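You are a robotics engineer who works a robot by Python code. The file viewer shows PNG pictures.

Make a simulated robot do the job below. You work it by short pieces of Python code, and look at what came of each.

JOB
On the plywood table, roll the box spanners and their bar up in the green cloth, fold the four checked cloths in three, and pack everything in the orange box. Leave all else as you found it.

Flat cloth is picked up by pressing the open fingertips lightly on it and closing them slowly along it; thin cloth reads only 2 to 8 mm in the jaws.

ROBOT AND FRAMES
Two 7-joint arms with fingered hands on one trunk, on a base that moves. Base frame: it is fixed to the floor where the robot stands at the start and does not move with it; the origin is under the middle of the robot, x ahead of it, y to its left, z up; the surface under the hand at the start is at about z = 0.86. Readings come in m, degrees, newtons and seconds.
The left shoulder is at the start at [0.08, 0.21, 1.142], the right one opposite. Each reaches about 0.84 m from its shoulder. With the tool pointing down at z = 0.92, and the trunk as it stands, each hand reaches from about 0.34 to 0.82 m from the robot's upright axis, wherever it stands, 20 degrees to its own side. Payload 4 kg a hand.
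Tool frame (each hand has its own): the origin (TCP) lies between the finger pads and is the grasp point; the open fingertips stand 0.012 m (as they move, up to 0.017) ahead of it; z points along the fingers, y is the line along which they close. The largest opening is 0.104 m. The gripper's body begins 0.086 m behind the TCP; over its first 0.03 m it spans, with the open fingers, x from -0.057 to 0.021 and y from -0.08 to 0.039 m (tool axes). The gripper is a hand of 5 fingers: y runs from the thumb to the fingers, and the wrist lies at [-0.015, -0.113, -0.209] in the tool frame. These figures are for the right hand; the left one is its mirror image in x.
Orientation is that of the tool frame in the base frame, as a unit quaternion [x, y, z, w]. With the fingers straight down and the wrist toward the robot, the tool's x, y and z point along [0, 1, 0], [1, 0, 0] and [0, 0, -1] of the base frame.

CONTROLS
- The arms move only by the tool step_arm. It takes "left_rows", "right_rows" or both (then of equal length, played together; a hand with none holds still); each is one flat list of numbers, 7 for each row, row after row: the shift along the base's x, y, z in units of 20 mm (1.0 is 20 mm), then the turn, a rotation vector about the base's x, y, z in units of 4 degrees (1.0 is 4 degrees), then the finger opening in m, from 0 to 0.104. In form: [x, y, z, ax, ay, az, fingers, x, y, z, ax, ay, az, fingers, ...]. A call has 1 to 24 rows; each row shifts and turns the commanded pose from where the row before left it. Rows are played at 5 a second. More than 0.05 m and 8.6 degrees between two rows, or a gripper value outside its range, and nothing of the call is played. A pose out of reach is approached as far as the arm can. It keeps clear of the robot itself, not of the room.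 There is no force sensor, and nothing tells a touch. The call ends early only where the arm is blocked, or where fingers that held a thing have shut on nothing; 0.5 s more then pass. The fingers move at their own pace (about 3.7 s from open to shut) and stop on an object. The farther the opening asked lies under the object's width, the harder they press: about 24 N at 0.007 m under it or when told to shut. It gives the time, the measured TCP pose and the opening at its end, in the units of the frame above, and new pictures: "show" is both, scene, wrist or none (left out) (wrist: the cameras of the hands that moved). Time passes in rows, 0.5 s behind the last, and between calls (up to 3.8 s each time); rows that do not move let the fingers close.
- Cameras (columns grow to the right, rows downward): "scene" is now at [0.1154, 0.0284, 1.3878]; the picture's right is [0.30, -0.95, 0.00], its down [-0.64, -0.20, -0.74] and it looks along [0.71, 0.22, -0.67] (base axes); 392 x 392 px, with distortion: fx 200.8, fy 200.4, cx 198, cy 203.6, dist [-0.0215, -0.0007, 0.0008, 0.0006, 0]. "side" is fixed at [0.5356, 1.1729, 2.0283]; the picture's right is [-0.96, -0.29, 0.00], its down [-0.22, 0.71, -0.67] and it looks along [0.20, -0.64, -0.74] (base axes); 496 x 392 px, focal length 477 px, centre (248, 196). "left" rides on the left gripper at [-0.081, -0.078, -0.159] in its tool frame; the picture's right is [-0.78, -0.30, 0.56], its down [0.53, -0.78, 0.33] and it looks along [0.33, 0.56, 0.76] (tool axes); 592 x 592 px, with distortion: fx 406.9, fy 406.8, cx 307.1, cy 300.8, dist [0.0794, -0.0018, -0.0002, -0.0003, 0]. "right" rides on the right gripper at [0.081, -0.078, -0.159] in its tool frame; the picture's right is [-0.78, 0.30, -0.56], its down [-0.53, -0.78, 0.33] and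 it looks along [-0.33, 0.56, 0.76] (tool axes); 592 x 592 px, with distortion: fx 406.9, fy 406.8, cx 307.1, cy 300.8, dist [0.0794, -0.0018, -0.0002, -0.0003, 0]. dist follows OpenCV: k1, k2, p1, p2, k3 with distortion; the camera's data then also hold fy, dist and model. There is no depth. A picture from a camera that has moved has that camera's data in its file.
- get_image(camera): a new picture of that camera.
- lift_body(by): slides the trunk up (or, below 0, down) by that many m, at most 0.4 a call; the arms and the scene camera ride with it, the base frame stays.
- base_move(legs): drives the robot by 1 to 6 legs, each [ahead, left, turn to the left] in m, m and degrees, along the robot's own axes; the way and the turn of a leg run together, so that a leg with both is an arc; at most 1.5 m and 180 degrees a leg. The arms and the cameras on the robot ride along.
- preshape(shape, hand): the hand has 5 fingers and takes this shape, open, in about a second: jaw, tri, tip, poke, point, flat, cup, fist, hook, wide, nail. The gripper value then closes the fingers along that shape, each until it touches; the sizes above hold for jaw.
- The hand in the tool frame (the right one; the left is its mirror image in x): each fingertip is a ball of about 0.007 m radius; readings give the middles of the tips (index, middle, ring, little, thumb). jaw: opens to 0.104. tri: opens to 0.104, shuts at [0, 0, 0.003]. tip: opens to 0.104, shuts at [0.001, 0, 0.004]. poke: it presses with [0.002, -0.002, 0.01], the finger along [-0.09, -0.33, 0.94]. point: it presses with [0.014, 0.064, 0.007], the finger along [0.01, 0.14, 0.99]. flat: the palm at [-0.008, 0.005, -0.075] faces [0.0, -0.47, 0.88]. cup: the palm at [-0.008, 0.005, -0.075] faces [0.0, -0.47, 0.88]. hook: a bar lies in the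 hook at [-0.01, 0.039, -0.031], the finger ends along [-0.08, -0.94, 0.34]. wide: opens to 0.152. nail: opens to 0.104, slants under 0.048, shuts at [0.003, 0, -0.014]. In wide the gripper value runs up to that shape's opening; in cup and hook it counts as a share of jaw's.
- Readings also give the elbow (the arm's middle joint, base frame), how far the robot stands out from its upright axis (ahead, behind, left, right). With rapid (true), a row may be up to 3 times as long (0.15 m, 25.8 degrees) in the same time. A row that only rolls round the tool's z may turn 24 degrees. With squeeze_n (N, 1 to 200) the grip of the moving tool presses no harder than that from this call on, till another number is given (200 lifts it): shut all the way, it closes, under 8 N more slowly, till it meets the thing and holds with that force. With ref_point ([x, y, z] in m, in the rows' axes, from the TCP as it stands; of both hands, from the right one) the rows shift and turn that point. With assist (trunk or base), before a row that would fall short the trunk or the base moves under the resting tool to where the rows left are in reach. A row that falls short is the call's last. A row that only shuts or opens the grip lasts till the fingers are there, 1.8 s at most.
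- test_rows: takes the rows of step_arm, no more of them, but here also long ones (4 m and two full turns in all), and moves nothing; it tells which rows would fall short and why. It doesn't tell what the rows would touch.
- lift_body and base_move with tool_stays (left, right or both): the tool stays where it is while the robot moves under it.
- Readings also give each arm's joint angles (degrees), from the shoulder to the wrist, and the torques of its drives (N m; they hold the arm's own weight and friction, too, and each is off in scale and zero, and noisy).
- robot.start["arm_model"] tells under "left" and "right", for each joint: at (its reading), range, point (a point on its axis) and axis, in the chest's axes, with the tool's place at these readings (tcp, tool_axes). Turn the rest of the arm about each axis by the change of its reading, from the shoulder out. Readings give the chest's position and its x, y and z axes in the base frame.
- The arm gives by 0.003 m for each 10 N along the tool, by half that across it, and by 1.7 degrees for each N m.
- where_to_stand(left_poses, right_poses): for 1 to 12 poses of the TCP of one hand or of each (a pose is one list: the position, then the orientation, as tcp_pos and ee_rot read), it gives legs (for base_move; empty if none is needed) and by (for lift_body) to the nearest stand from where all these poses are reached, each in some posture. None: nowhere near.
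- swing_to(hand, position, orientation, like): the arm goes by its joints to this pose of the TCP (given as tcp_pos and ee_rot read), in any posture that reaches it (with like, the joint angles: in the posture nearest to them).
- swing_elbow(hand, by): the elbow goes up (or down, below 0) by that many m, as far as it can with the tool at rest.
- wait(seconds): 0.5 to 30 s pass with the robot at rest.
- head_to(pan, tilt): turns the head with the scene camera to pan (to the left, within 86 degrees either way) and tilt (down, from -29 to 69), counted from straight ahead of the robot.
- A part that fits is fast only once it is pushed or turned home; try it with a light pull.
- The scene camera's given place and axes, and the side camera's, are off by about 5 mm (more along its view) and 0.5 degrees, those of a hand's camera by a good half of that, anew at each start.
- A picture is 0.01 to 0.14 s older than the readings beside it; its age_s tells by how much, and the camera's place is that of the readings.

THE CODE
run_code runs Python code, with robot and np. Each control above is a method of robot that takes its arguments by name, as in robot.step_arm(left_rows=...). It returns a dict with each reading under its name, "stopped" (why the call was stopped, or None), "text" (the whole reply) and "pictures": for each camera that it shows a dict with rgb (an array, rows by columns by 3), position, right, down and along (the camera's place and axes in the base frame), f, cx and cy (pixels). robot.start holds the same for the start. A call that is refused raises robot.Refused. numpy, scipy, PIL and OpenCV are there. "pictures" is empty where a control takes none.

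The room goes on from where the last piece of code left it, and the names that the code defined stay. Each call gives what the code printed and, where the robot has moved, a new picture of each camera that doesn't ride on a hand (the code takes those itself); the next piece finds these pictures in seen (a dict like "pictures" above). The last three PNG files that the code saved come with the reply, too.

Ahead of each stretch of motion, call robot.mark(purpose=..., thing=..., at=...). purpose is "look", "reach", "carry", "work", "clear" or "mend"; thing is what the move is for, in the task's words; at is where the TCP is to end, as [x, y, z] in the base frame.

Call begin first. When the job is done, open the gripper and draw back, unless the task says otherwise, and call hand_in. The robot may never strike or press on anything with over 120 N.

Request:
begin()

```text
The code runs in /workdir/runs/start0.
time_s: 0.0
left_tcp_pos: [0.4348, 0.3888, 1.048]
left_ee_rot: [0.707, 0.707, -0.001, -0.001]
left_opening: 0.1037
left_shape: jaw
left_fingertips: [[-0.0062, 0.0582, 0.0027], [0.0112, 0.0593, 0.0041], [0.0272, 0.0601, 0.0004], [0.0431, 0.0567, -0.0192], [0.0008, -0.0586, 0.0024]]
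left_joint angles: [79.4, 75.9, -49.6, 106.3, 73.5, -96.8, 14.7]
left_joint torques: [-0.01, 11.03, 4.27, 1.04, -0.18, 0.93, -0.03]
left_elbow: [0.118, 0.496, 1.056]
right_tcp_pos: [0.5056, 0.0192, 1.0305]
right_ee_rot: [0.707, 0.707, -0.001, 0.0]
right_opening: 0.1037
right_shape: jaw
right_fingertips: [[0.0052, 0.0586, 0.0032], [-0.011, 0.0589, 0.004], [-0.0284, 0.0589, -0.0003], [-0.043, 0.0572, -0.0187], [-0.0003, -0.0595, 0.0024]]
right_joint angles: [-64.9, 70.0, 43.1, 91.9, -59.1, -97.4, -5.2]
right_joint torques: [-0.73, 12.58, -3.51, 2.71, 0.11, 1.0, -0.1]
right_elbow: [0.185, 0.046, 1.025]
trunk travel left (down, up): [-0.517, 0.323]
robot x, y, heading: [0.0018, 0.0003, 0.2]
stands out: [0.58, 0.27, 0.56, 0.29]
chest position: [0.0024, 0.0022, 1.1418]
chest axes: [[1.0, 0.0, -0.0021], [0.0, 1.0, -0.0019], [0.0021, 0.0019, 1.0]]
head pan, tilt: [17.3, 41.8]
at 0 s; pictures: scene, side
```

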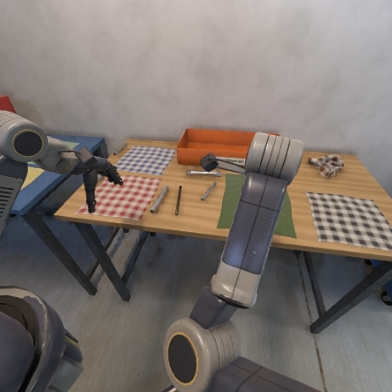

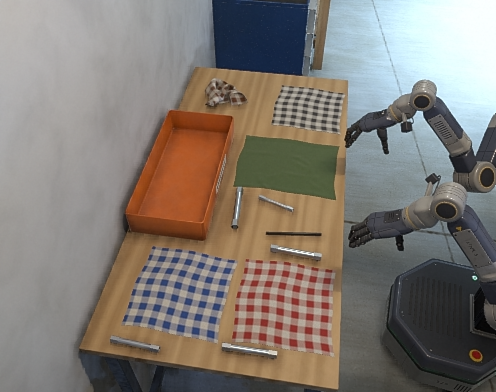

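```python
import numpy as np, cv2, json
from PIL import Image
print(robot.start.keys())
for k,v in robot.start.items():
    if k not in('pictures','text'): print(k, v)
P={}
for c in ['scene','side','left','right']:
    r=robot.get_image(camera=c)
    p=r['pictures'][c]; P[c]=p
    print(c,{k:v for k,v in p.items() if k!='rgb'})
def save(name,rgb,s=2,crop=None):
    im=rgb
    if crop is not None:
        x0,y0,x1,y1=crop; im=im[y0:y1,x0:x1]
    im=cv2.resize(np.ascontiguousarray(im),None,fx=s,fy=s,interpolation=cv2.INTER_CUBIC)
    Image.fromarray(im).save(name)
save('side.png',P['side']['rgb'],3)
save('scene.png',P['scene']['rgb'],3)
save('w.png',np.hstack([P['left']['rgb'],P['right']['rgb']]),1.3)
```

```text
dict_keys(['stopped', 'text', 'time_s', 'left_tcp_pos', 'left_ee_rot', 'left_opening', 'left_shape', 'left_fingertips', 'left_joint angles', 'left_joint torques', 'left_elbow', 'right_tcp_pos', 'right_ee_rot', 'right_opening', 'right_shape', 'right_fingertips', 'right_joint angles', 'right_joint torques', 'right_elbow', 'trunk travel left (down, up)', 'robot x, y, heading', 'stands out', 'chest position', 'chest axes', 'head pan, tilt', 'pictures', 'arm_model'])
stopped None
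time_s 0.0
left_tcp_pos [0.4348, 0.3888, 1.048]
left_ee_rot [0.707, 0.707, -0.001, -0.001]
left_opening 0.1037
left_shape jaw
left_fingertips [[-0.0062, 0.0582, 0.0027], [0.0112, 0.0593, 0.0041], [0.0272, 0.0601, 0.0004], [0.0431, 0.0567, -0.0192], [0.0008, -0.0586, 0.0024]]
left_joint angles [79.4, 75.9, -49.6, 106.3, 73.5, -96.8, 14.7]
left_joint torques [-0.01, 11.03, 4.27, 1.04, -0.18, 0.93, -0.03]
left_elbow [0.118, 0.496, 1.056]
right_tcp_pos [0.5056, 0.0192, 1.0305]
right_ee_rot [0.707, 0.707, -0.001, 0.0]
right_opening 0.1037
right_shape jaw
right_fingertips [[0.0052, 0.0586, 0.0032], [-0.011, 0.0589, 0.004], [-0.0284, 0.0589, -0.0003], [-0.043, 0.0572, -0.0187], [-0.0003, -0.0595, 0.0024]]
right_joint angles [-64.9, 70.0, 43.1, 91.9, -59.1, -97.4, -5.2]
right_joint torques [-0.73, 12.58, -3.51, 2.71, 0.11, 1.0, -0.1]
right_elbow [0.185, 0.046, 1.025]
trunk travel left (down, up) [-0.517, 0.323]
robot x, y, heading [0.0018, 0.0003, 0.2]
stands out [0.58, 0.27, 0.56, 0.29]
chest position [0.0024, 0.0022, 1.1418]
chest axes [[1.0, 0.0, -0.0021], [0.0, 1.0, -0.0019], [0.0021, 0.0019, 1.0]]
head pan, tilt [17.3, 41.8]
arm_model {'left': {'at': [79.37, 75.9, -49.57, 106.32, 73.49, -96.78, 14.71], 'range': [[-107.0, 107.0], [-66.0, 124.0], [-147.0, 147.0], [2.0, 147.0], [-164.0, 164.0], [-115.0, 115.0], [-172.0, 172.0]], 'point': [[0.0775, 0.2077, 0.0707], [0.0776, 0.2078, 0.0007], [0.0937, 0.2936, -0.0211], [0.1159, 0.4936, -0.0844], [0.1747, 0.4508, -0.0187], [0.3164, 0.3988, 0.1186], [0.3587, 0.3991, 0.0628]], 'axis': [[-0.0021, -0.0019, 1.0], [0.9829, -0.1844, 0.0017], [-0.1793, -0.9537, 0.2414], [0.6047, -0.3004, -0.7376], [-0.6944, 0.2548, -0.673], [-0.2022, -0.9666, -0.1574], [-0.6038, -0.0035, 0.7971]], 'slides': [False, False, False, False, False, False, False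], 'tcp': [0.4304, 0.3847, -0.0904], 'tool_axes': [[-0.0002, 1.0, 0.0042], [1.0, 0.0002, 0.0025], [0.0025, 0.0042, -1.0]]}, 'right': {'at': [-64.9, 69.95, 43.06, 91.88, -59.1, -97.41, -5.24], 'range': [[-107.0, 107.0], [-66.0, 124.0], [-147.0, 147.0], [2.0, 147.0], [-164.0, 164.0], [-115.0, 115.0], [-172.0, 172.0]], 'point': [[0.0775, -0.2123, 0.0699], [0.0776, -0.2122, -0.0001], [0.1135, -0.1356, -0.0308], [0.1829, 0.0445, -0.116], [0.2426, 0.0187, -0.0426], [0.3873, -0.0001, 0.0999], [0.4295, 0.0, 0.0441]], 'axis': [[0.0021, 0.0019, -1.0], [0.9056, -0.4241, 0.0011], [0.3992, 0.8514, -0.3403], [0.5638, -0.5206, -0.6412], [0.7096, -0.092, 0.6986], [-0.0732, -0.9957, -0.0568], [0.6035, 0.0011, -0.7974]], 'slides': [False, False, False, False, False, False, False], 'tcp': [0.5012, 0.0152, -0.109], 'tool_axes': [[0.0003, 1.0, 0.0016], [1.0, -0.0003, 0.0021], [0.0021, 0.0016, -1.0]]}}
scene {'position': array([0.1154, 0.0284, 1.3878]), 'right': array([ 0.2972, -0.9548,  0.0012]), 'down': array([-0.6379, -0.1995, -0.7438]), 'along': array([ 0.7104,  0.2203, -0.6684]), 'f': 200.8, 'cx': 198.0, 'cy': 203.6, 'fy': 200.4, 'dist': array([-0.0215, -0.0007,  0.0008,  0.0006,  0.    ]), 'model': 'radial', 'age_s': 0.023}
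side {'position': array([0.5356, 1.1729, 2.0283]), 'right': array([-0.9567, -0.291 ,  0.    ]), 'down': array([-0.2156,  0.7091, -0.6714]), 'along': array([ 0.1953, -0.6423, -0.7411]), 'f': 476.9, 'cx': 248.0, 'cy': 196.0, 'age_s': 0.098}
left {'position': array([0.3573, 0.3074, 1.2071]), 'right': array([-0.2982, -0.7754, -0.5567]), 'down': array([-0.7768,  0.5361, -0.3305]), 'along': array([ 0.5546,  0.3338, -0.7622]), 'f': 406.9, 'cx': 307.1, 'cy': 300.8, 'fy': 406.8, 'dist': array([ 0.0794, -0.0018, -0.0002, -0.0003,  0.    ]), 'model': 'radial', 'age_s': 0.031}
right {'position': array([0.4275, 0.101 , 1.1895]), 'right': array([ 0.2961, -0.7756,  0.5575]), 'down': array([-0.7787, -0.534 , -0.3293]), 'along': array([ 0.553 , -0.3366, -0.7621]), 'f': 406.9, 'cx': 307.1, 'cy': 300.8, 'fy': 406.8, 'dist': array([ 0.0794, -0.0018, -0.0002, -0.0003,  0.    ]), 'model': 'radial', 'age_s': 0.04}
at 0 s; pictures: side.png, scene.png, w.png
```

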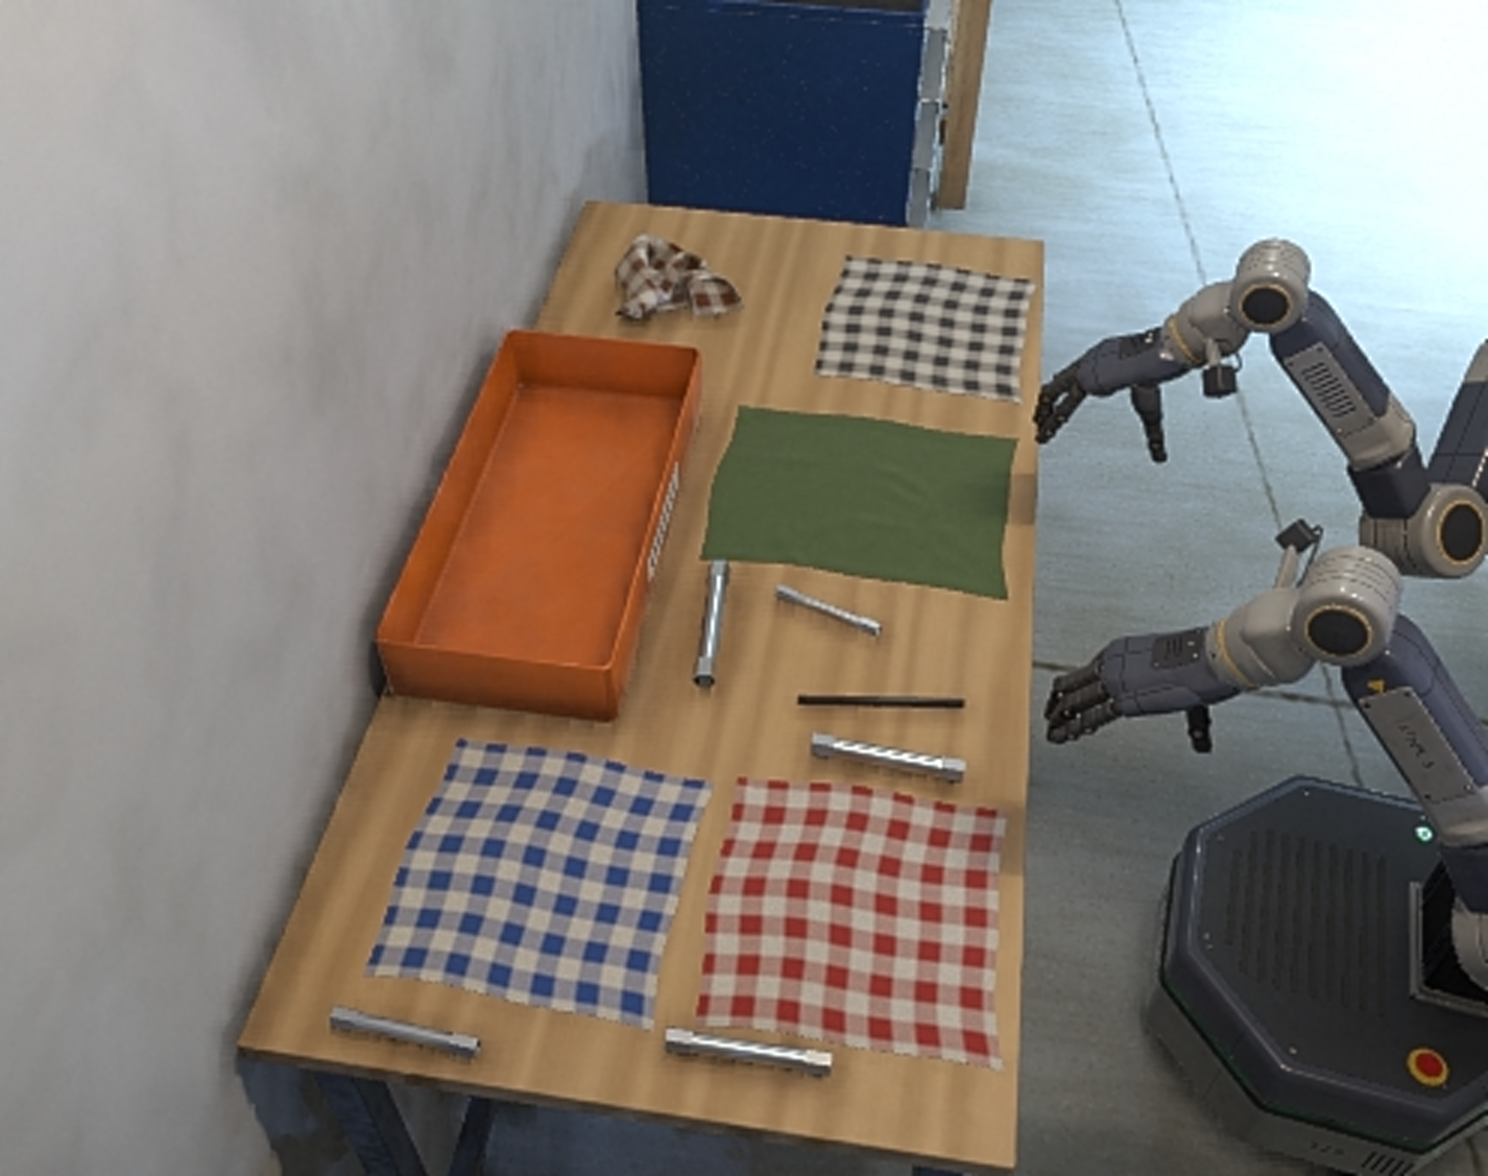

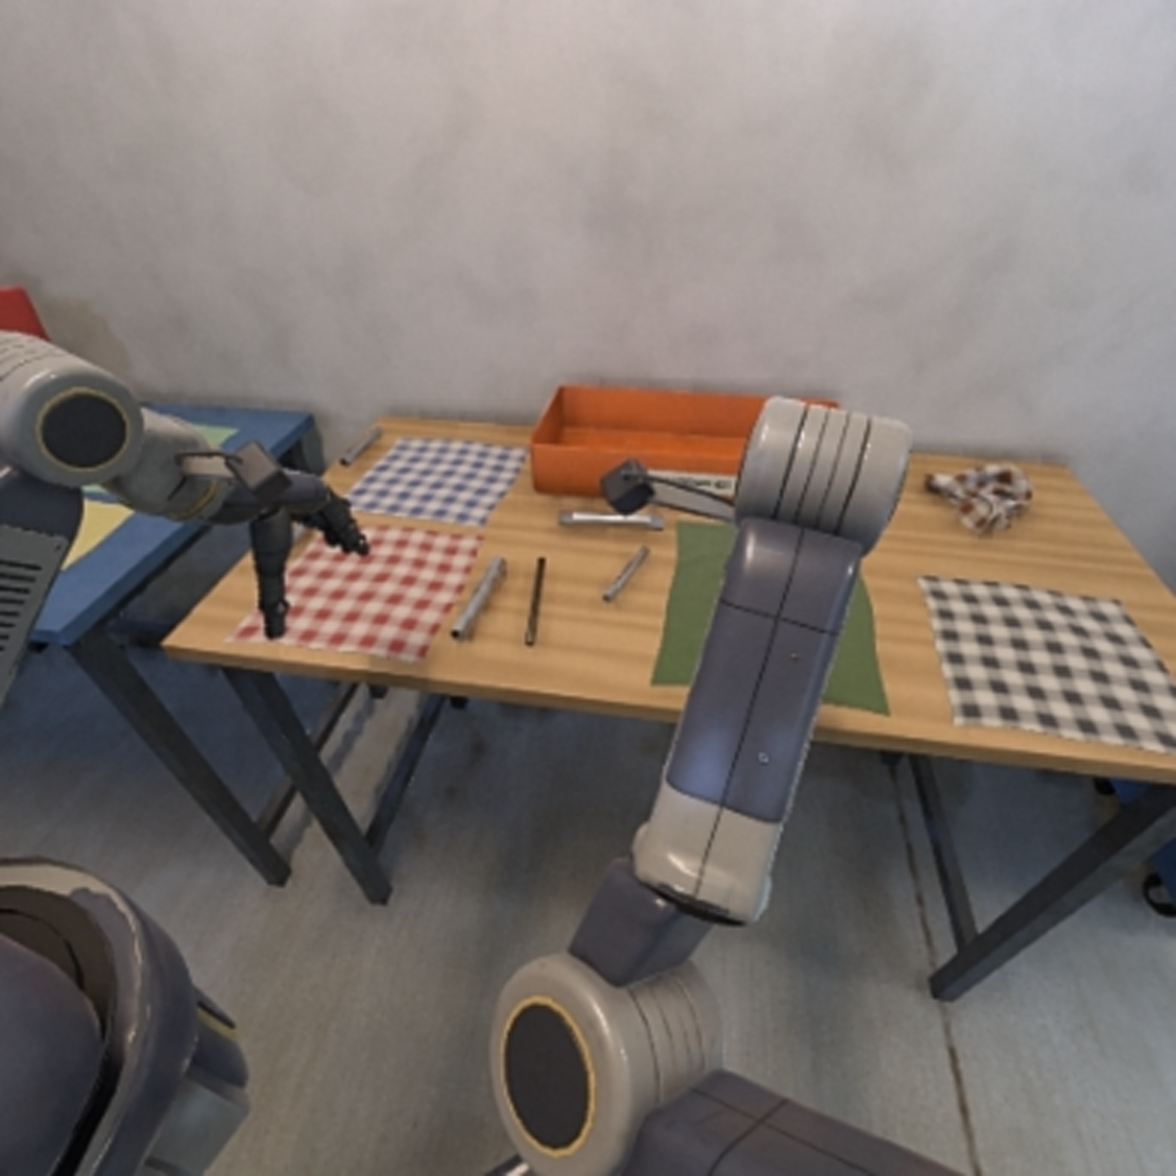

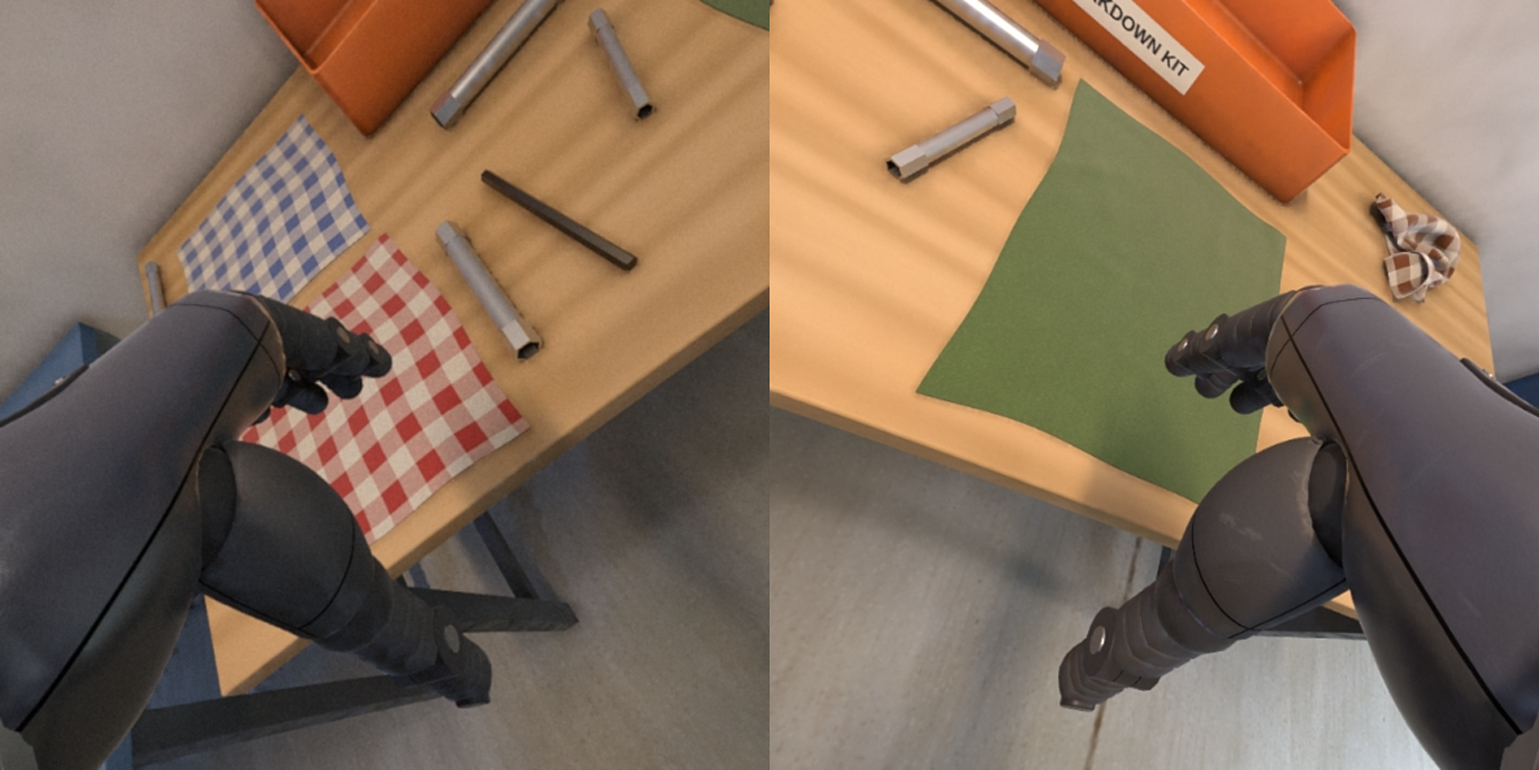

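```python
from scipy.spatial.transform import Rotation as R
def proj(p,X):
    X=np.asarray(X,float); d=X-p['position']
    x=d@p['right']; y=d@p['down']; z=d@p['along']
    z=np.where(z>1e-3,z,np.nan)
    a=x/z;b=y/z
    if 'dist' in p and p['dist'] is not None:
        k1,k2,p1,p2,k3=p['dist']; r2=a*a+b*b
        s=1+k1*r2+k2*r2*r2+k3*r2**3
        a,b=np.where(r2<4,a*s+2*p1*a*b+p2*(r2+2*a*a),np.nan),b*s+p1*(r2+2*b*b)+2*p2*a*b
    return np.stack([p['f']*a+p['cx'],p.get('fy',p['f'])*b+p['cy']],-1)
def ray(p,u,v):
    K=np.array([[p['f'],0,p['cx']],[0,p.get('fy',p['f']),p['cy']],[0,0,1]])
    D=np.array(p.get('dist',np.zeros(5)),float)
    a,b=cv2.undistortPoints(np.array([[[u,v]]],float),K,D)[0,0]
    d=a*p['right']+b*p['down']+p['along']
    return d/np.linalg.norm(d)
def onz(p,u,v,z=0.86):
    d=ray(p,u,v); t=(z-p['position'][2])/d[2]
    return p['position']+t*d
def tri(obs):
    A=np.zeros((3,3));b=np.zeros(3)
    for p,u,v in obs:
        d=ray(p,u,v); M=np.eye(3)-np.outer(d,d); A+=M; b+=M@p['position']
    X=np.linalg.solve(A,b)
    return X,[float(np.linalg.norm((np.eye(3)-np.outer(ray(p,u,v),ray(p,u,v)))@(X-p['position']))) for p,u,v in obs]
def top(p,xr=(0.35,1.25),yr=(-0.85,0.95),z=0.86,res=0.0012,grid=0.1,lab=True):
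    xs=np.arange(xr[1],xr[0],-res); ys=np.arange(yr[1],yr[0],-res)
    Y,X=np.meshgrid(ys,xs)
    uv=proj(p,np.stack([X,Y,np.full_like(X,z)],-1)).astype(np.float32)
    uv=np.nan_to_num(uv,nan=-10)
    im=cv2.remap(np.ascontiguousarray(p['rgb']),uv[...,0],uv[...,1],cv2.INTER_CUBIC)
    if grid:
        ov=im.copy()
        for gx in np.arange(np.ceil(xr[0]/grid)*grid,xr[1],grid):
            r=int(round((xr[1]-gx)/res)); cv2.line(ov,(0,r),(im.shape[1],r),(0,255,255),1)
        for gy in np.arange(np.ceil(yr[0]/grid)*grid,yr[1],grid):
            c=int(round((yr[1]-gy)/res)); cv2.line(ov,(c,0),(c,im.shape[0]),(0,255,255),1)
        im=cv2.addWeighted(ov,0.35,im,0.65,0)
        if lab:
          for gx in np.arange(np.ceil(xr[0]/grid)*grid,xr[1],grid):
            r=int(round((xr[1]-gx)/res)); cv2.putText(im,'%.2f'%gx,(2,r-2),0,0.42,(255,255,0),1,cv2.LINE_AA)
          for gy in np.arange(np.ceil(yr[0]/grid)*grid,yr[1],grid):
            c=int(round((yr[1]-gy)/res)); cv2.putText(im,'%.2f'%gy,(c+2,12),0,0.42,(255,255,0),1,cv2.LINE_AA)
    return im
def sv(name,im): Image.fromarray(im).save(name)
sv('t_side.png',top(P['side']))
sv('t_scene.png',top(P['scene']))
sv('t_w.png',np.vstack([top(P['left'],xr=(0.4,1.2)),top(P['right'],xr=(0.4,1.2))]))
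```

```text
at 0 s; pictures: t_side.png, t_scene.png, t_w.png
```

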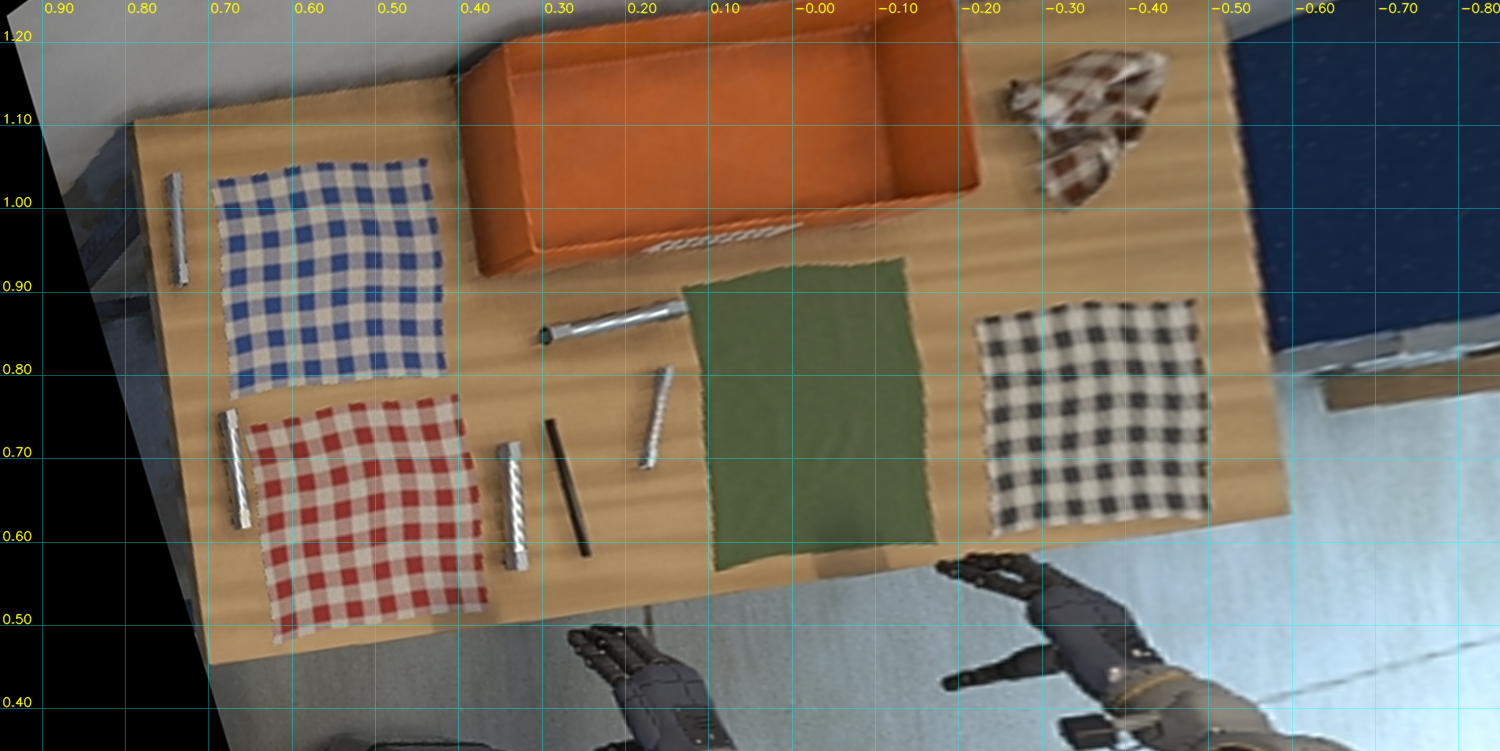

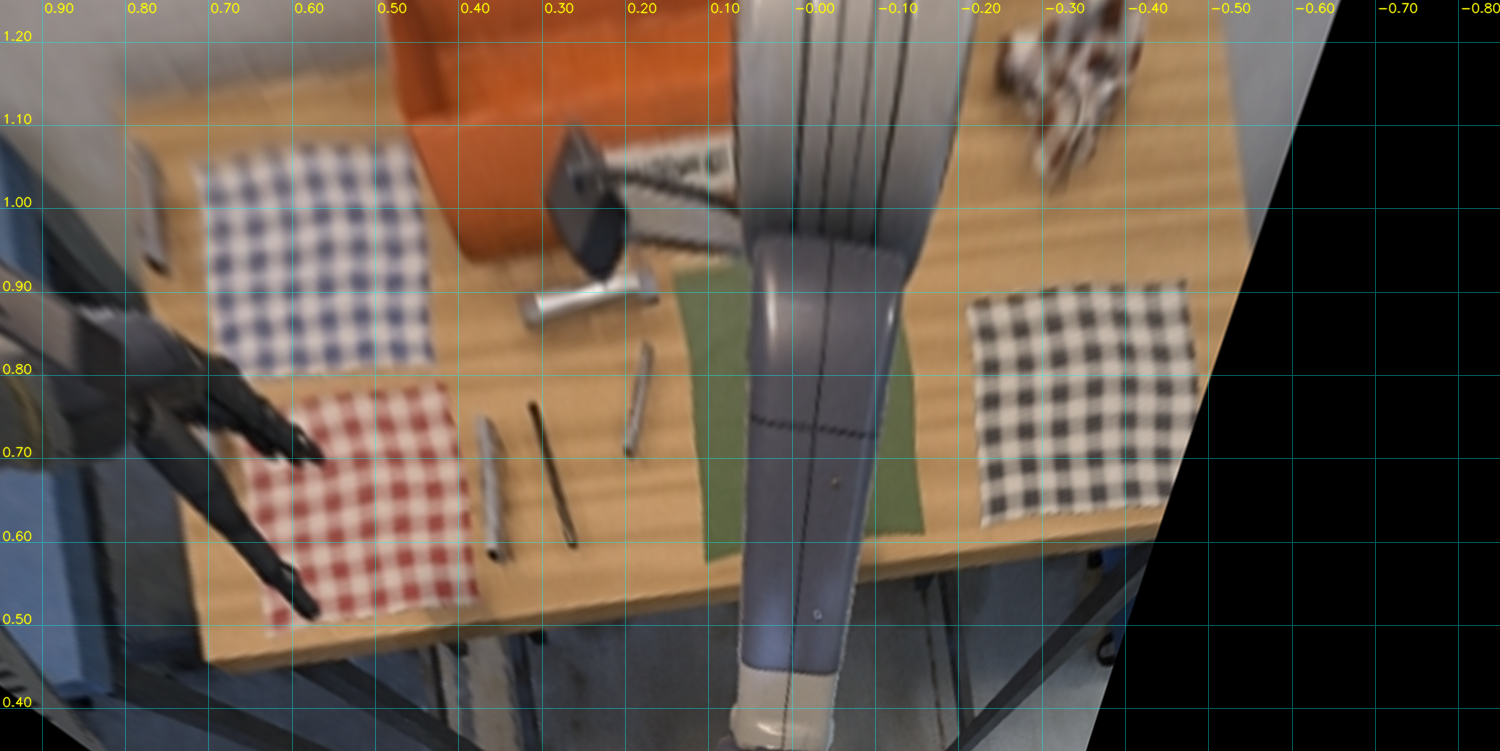

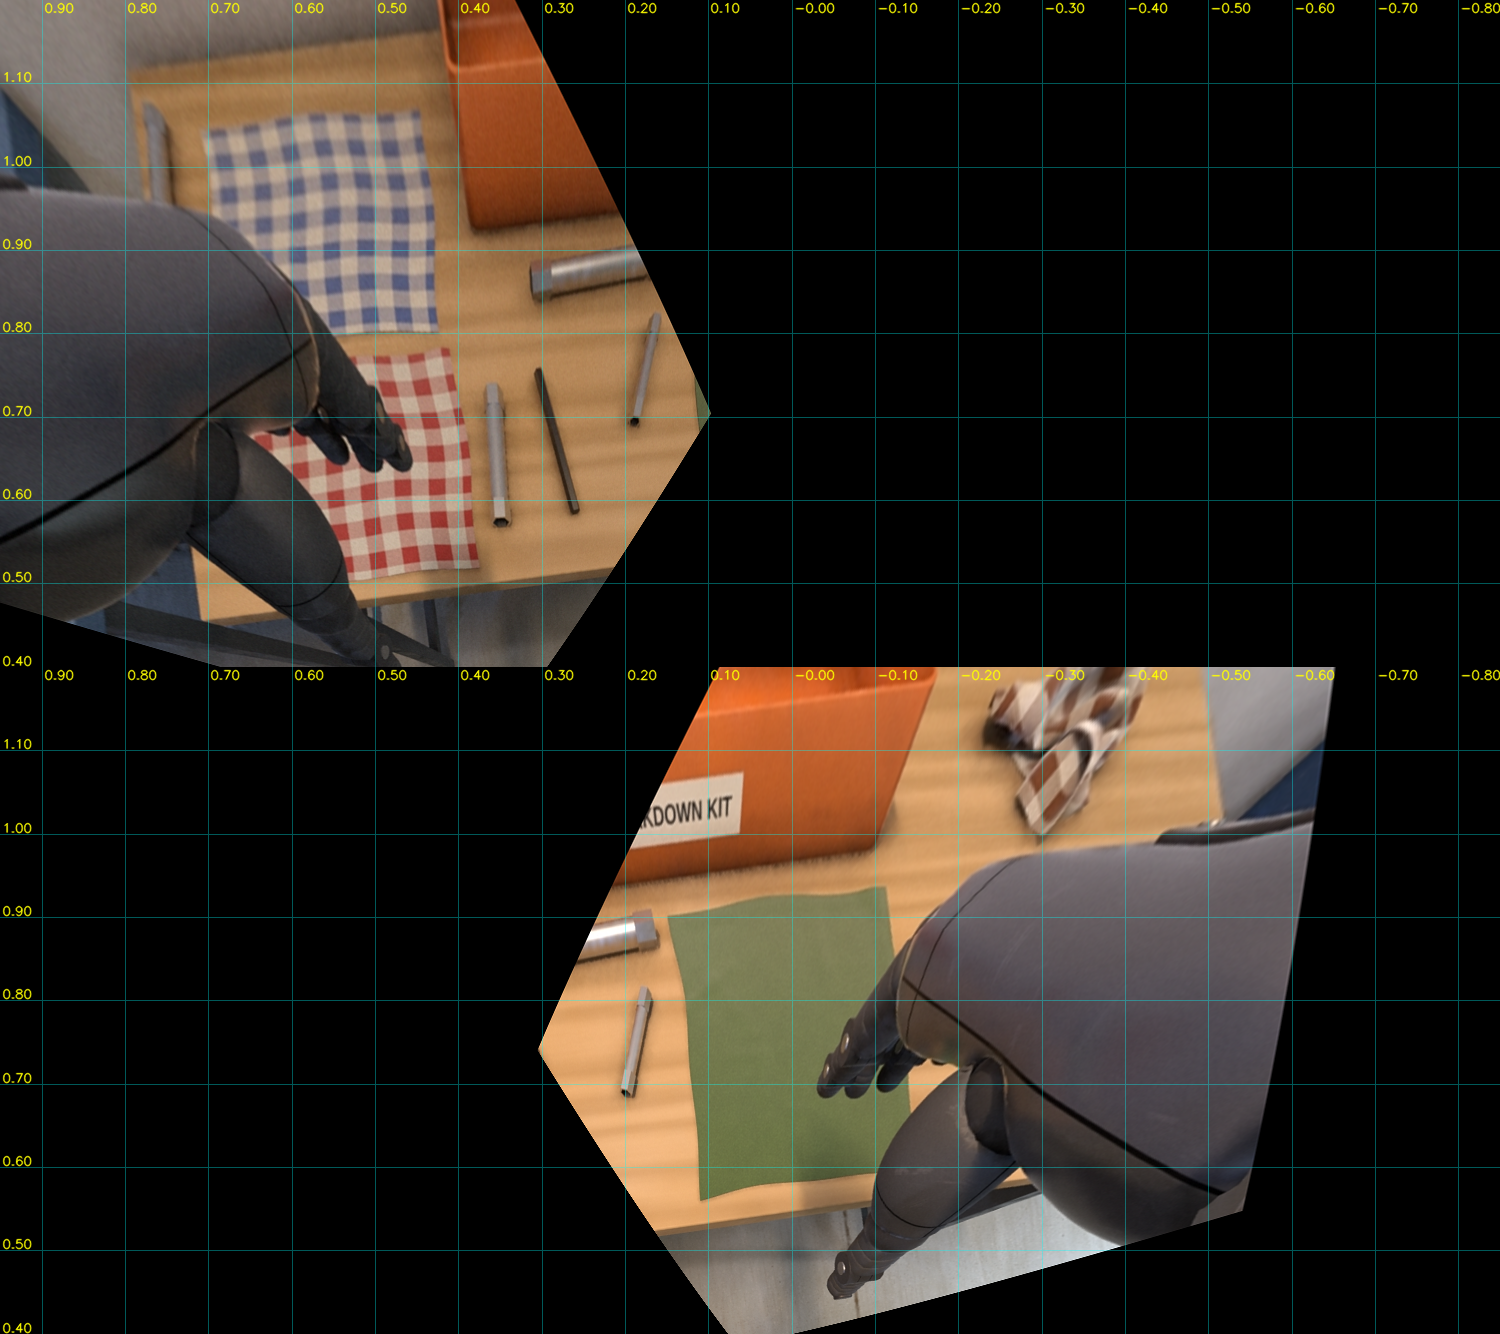

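```python
def zoom(p,crop,s=4,step=20,pts=None):
    x0,y0,x1,y1=crop
    im=cv2.resize(np.ascontiguousarray(p['rgb'][y0:y1,x0:x1]),None,fx=s,fy=s,interpolation=cv2.INTER_CUBIC)
    if step:
        for u in range(-(-x0//step)*step,x1,step):
            c=int((u-x0+0.5)*s); cv2.line(im,(c,0),(c,8),(0,255,255),1); cv2.putText(im,str(u),(c+2,18),0,0.4,(0,255,255),1)
        for v in range(-(-y0//step)*step,y1,step):
            c=int((v-y0+0.5)*s); cv2.line(im,(0,c),(8,c),(0,255,255),1); cv2.putText(im,str(v),(10,c+4),0,0.4,(0,255,255),1)
    if pts is not None:
        for u,v in pts:
            if np.isfinite(u): cv2.drawMarker(im,(int((u-x0+0.5)*s),int((v-y0+0.5)*s)),(255,0,255),cv2.MARKER_CROSS,12,1)
    return im
def avg(cam,n=6):
    ps=[robot.get_image(camera=cam)['pictures'][cam] for i in range(n)]
    p=dict(ps[-1]); p['rgb']=np.mean([q['rgb'].astype(float) for q in ps],0).round().astype(np.uint8); return p
for c in P: P[c]=avg(c,4)
P0=dict(P)
sv('a.png',zoom(P['left'],(200,0,592,392),3))
sv('b.png',zoom(P['right'],(0,0,592,392),2.5))
sv('c.png',zoom(P['side'],(70,50,370,392),4))
```

```text
at 0 s; pictures: a.png, b.png, c.png
```

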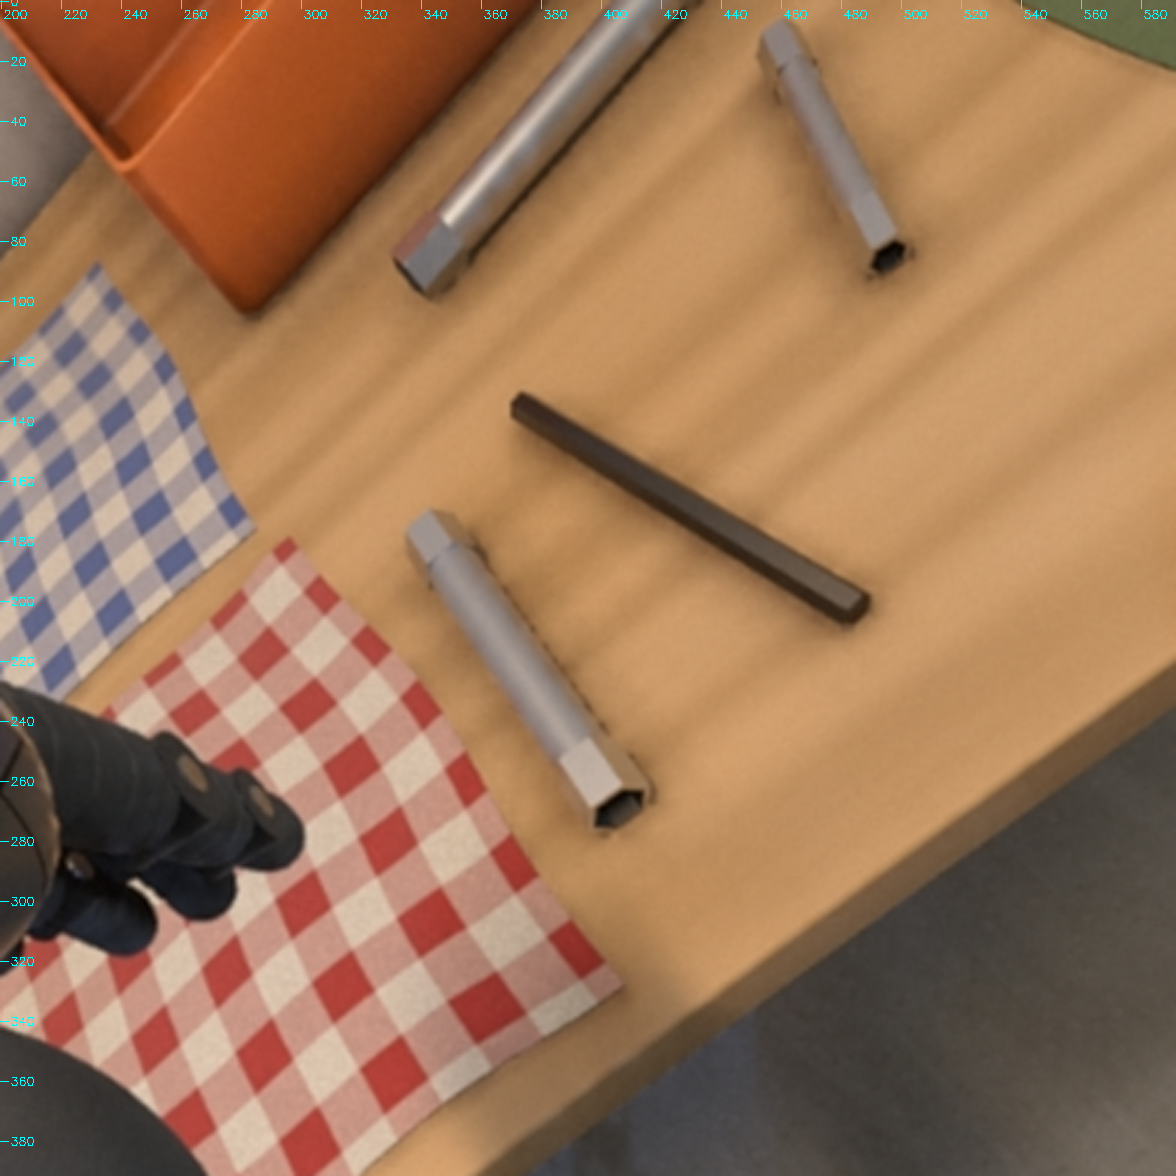

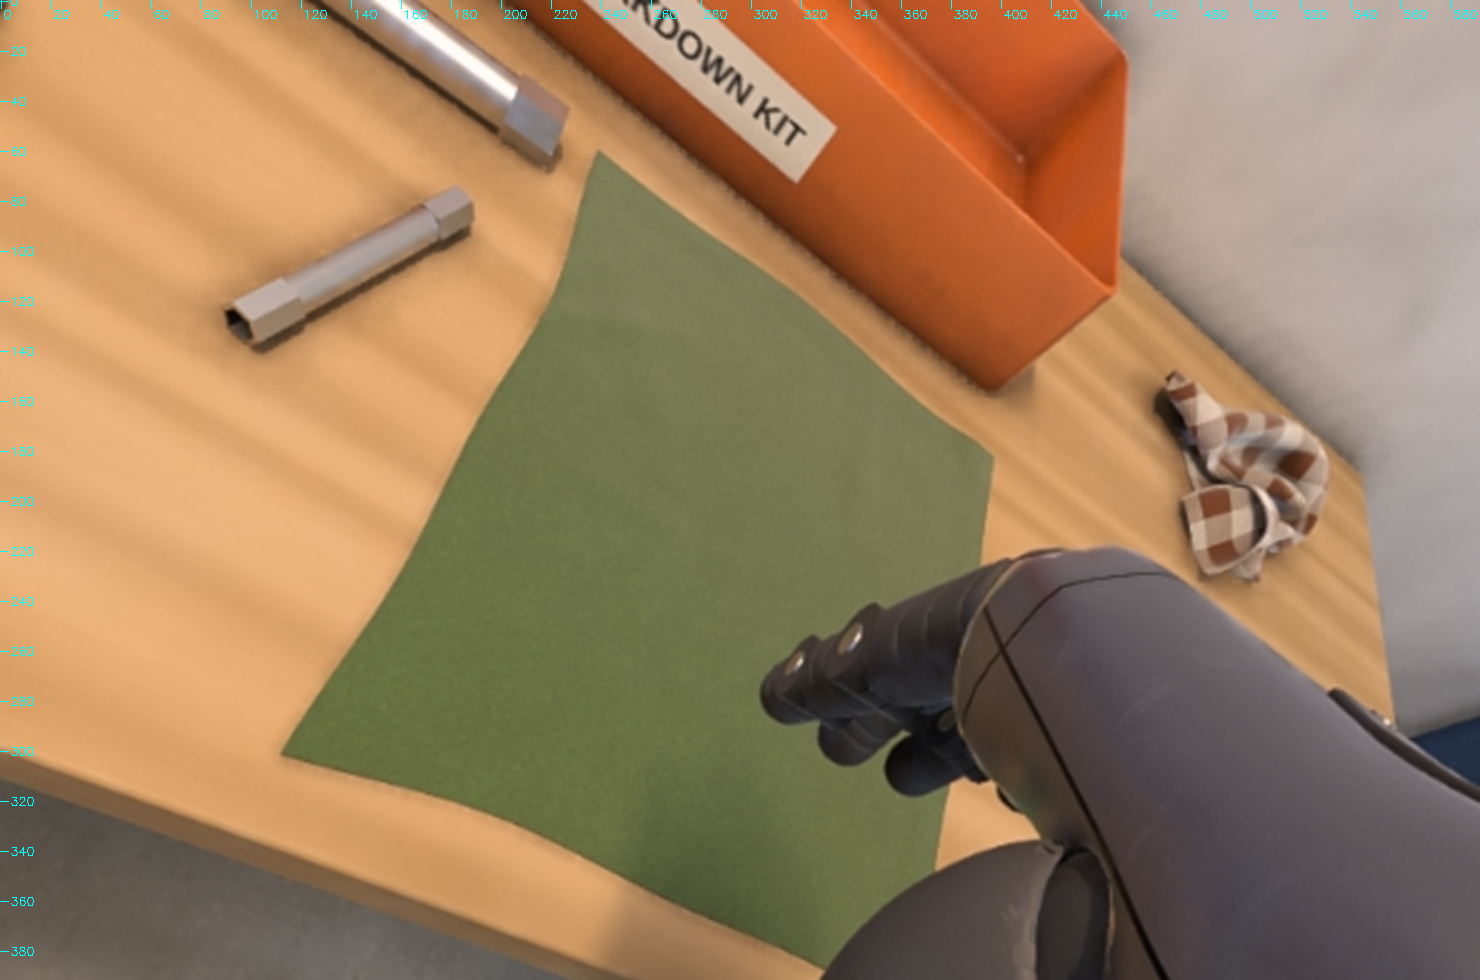

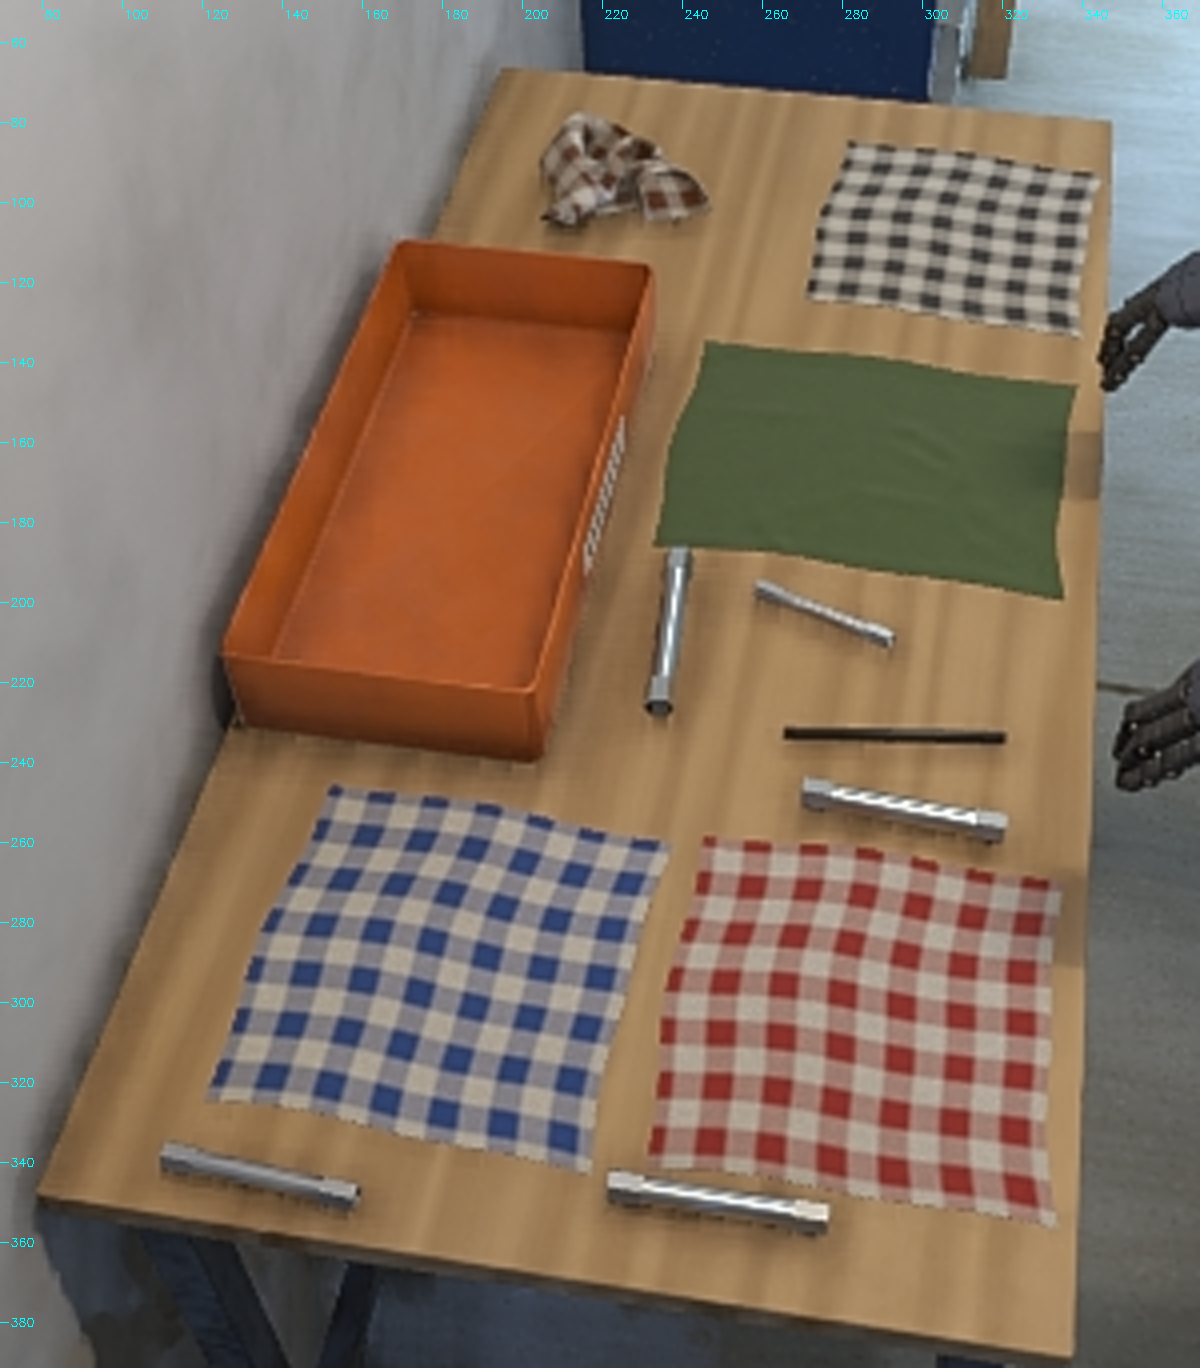

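```python
sv('a.png',zoom(P['scene'],(40,115,220,235),7))
sv('b.png',zoom(P['scene'],(200,115,392,265),7))
S=robot.start
def tips(S,h):
    Rm=R.from_quat(S[h+'_ee_rot']).as_matrix()
    return np.array(S[h+'_tcp_pos'])+np.array(S[h+'_fingertips'])@Rm.T
sv('c.png',np.hstack([zoom(P[h],(180,220,420,570),3,pts=proj(P[h],tips(S,h))) for h in('left','right')]))
```

```text
at 0 s; pictures: a.png, b.png, c.png
```

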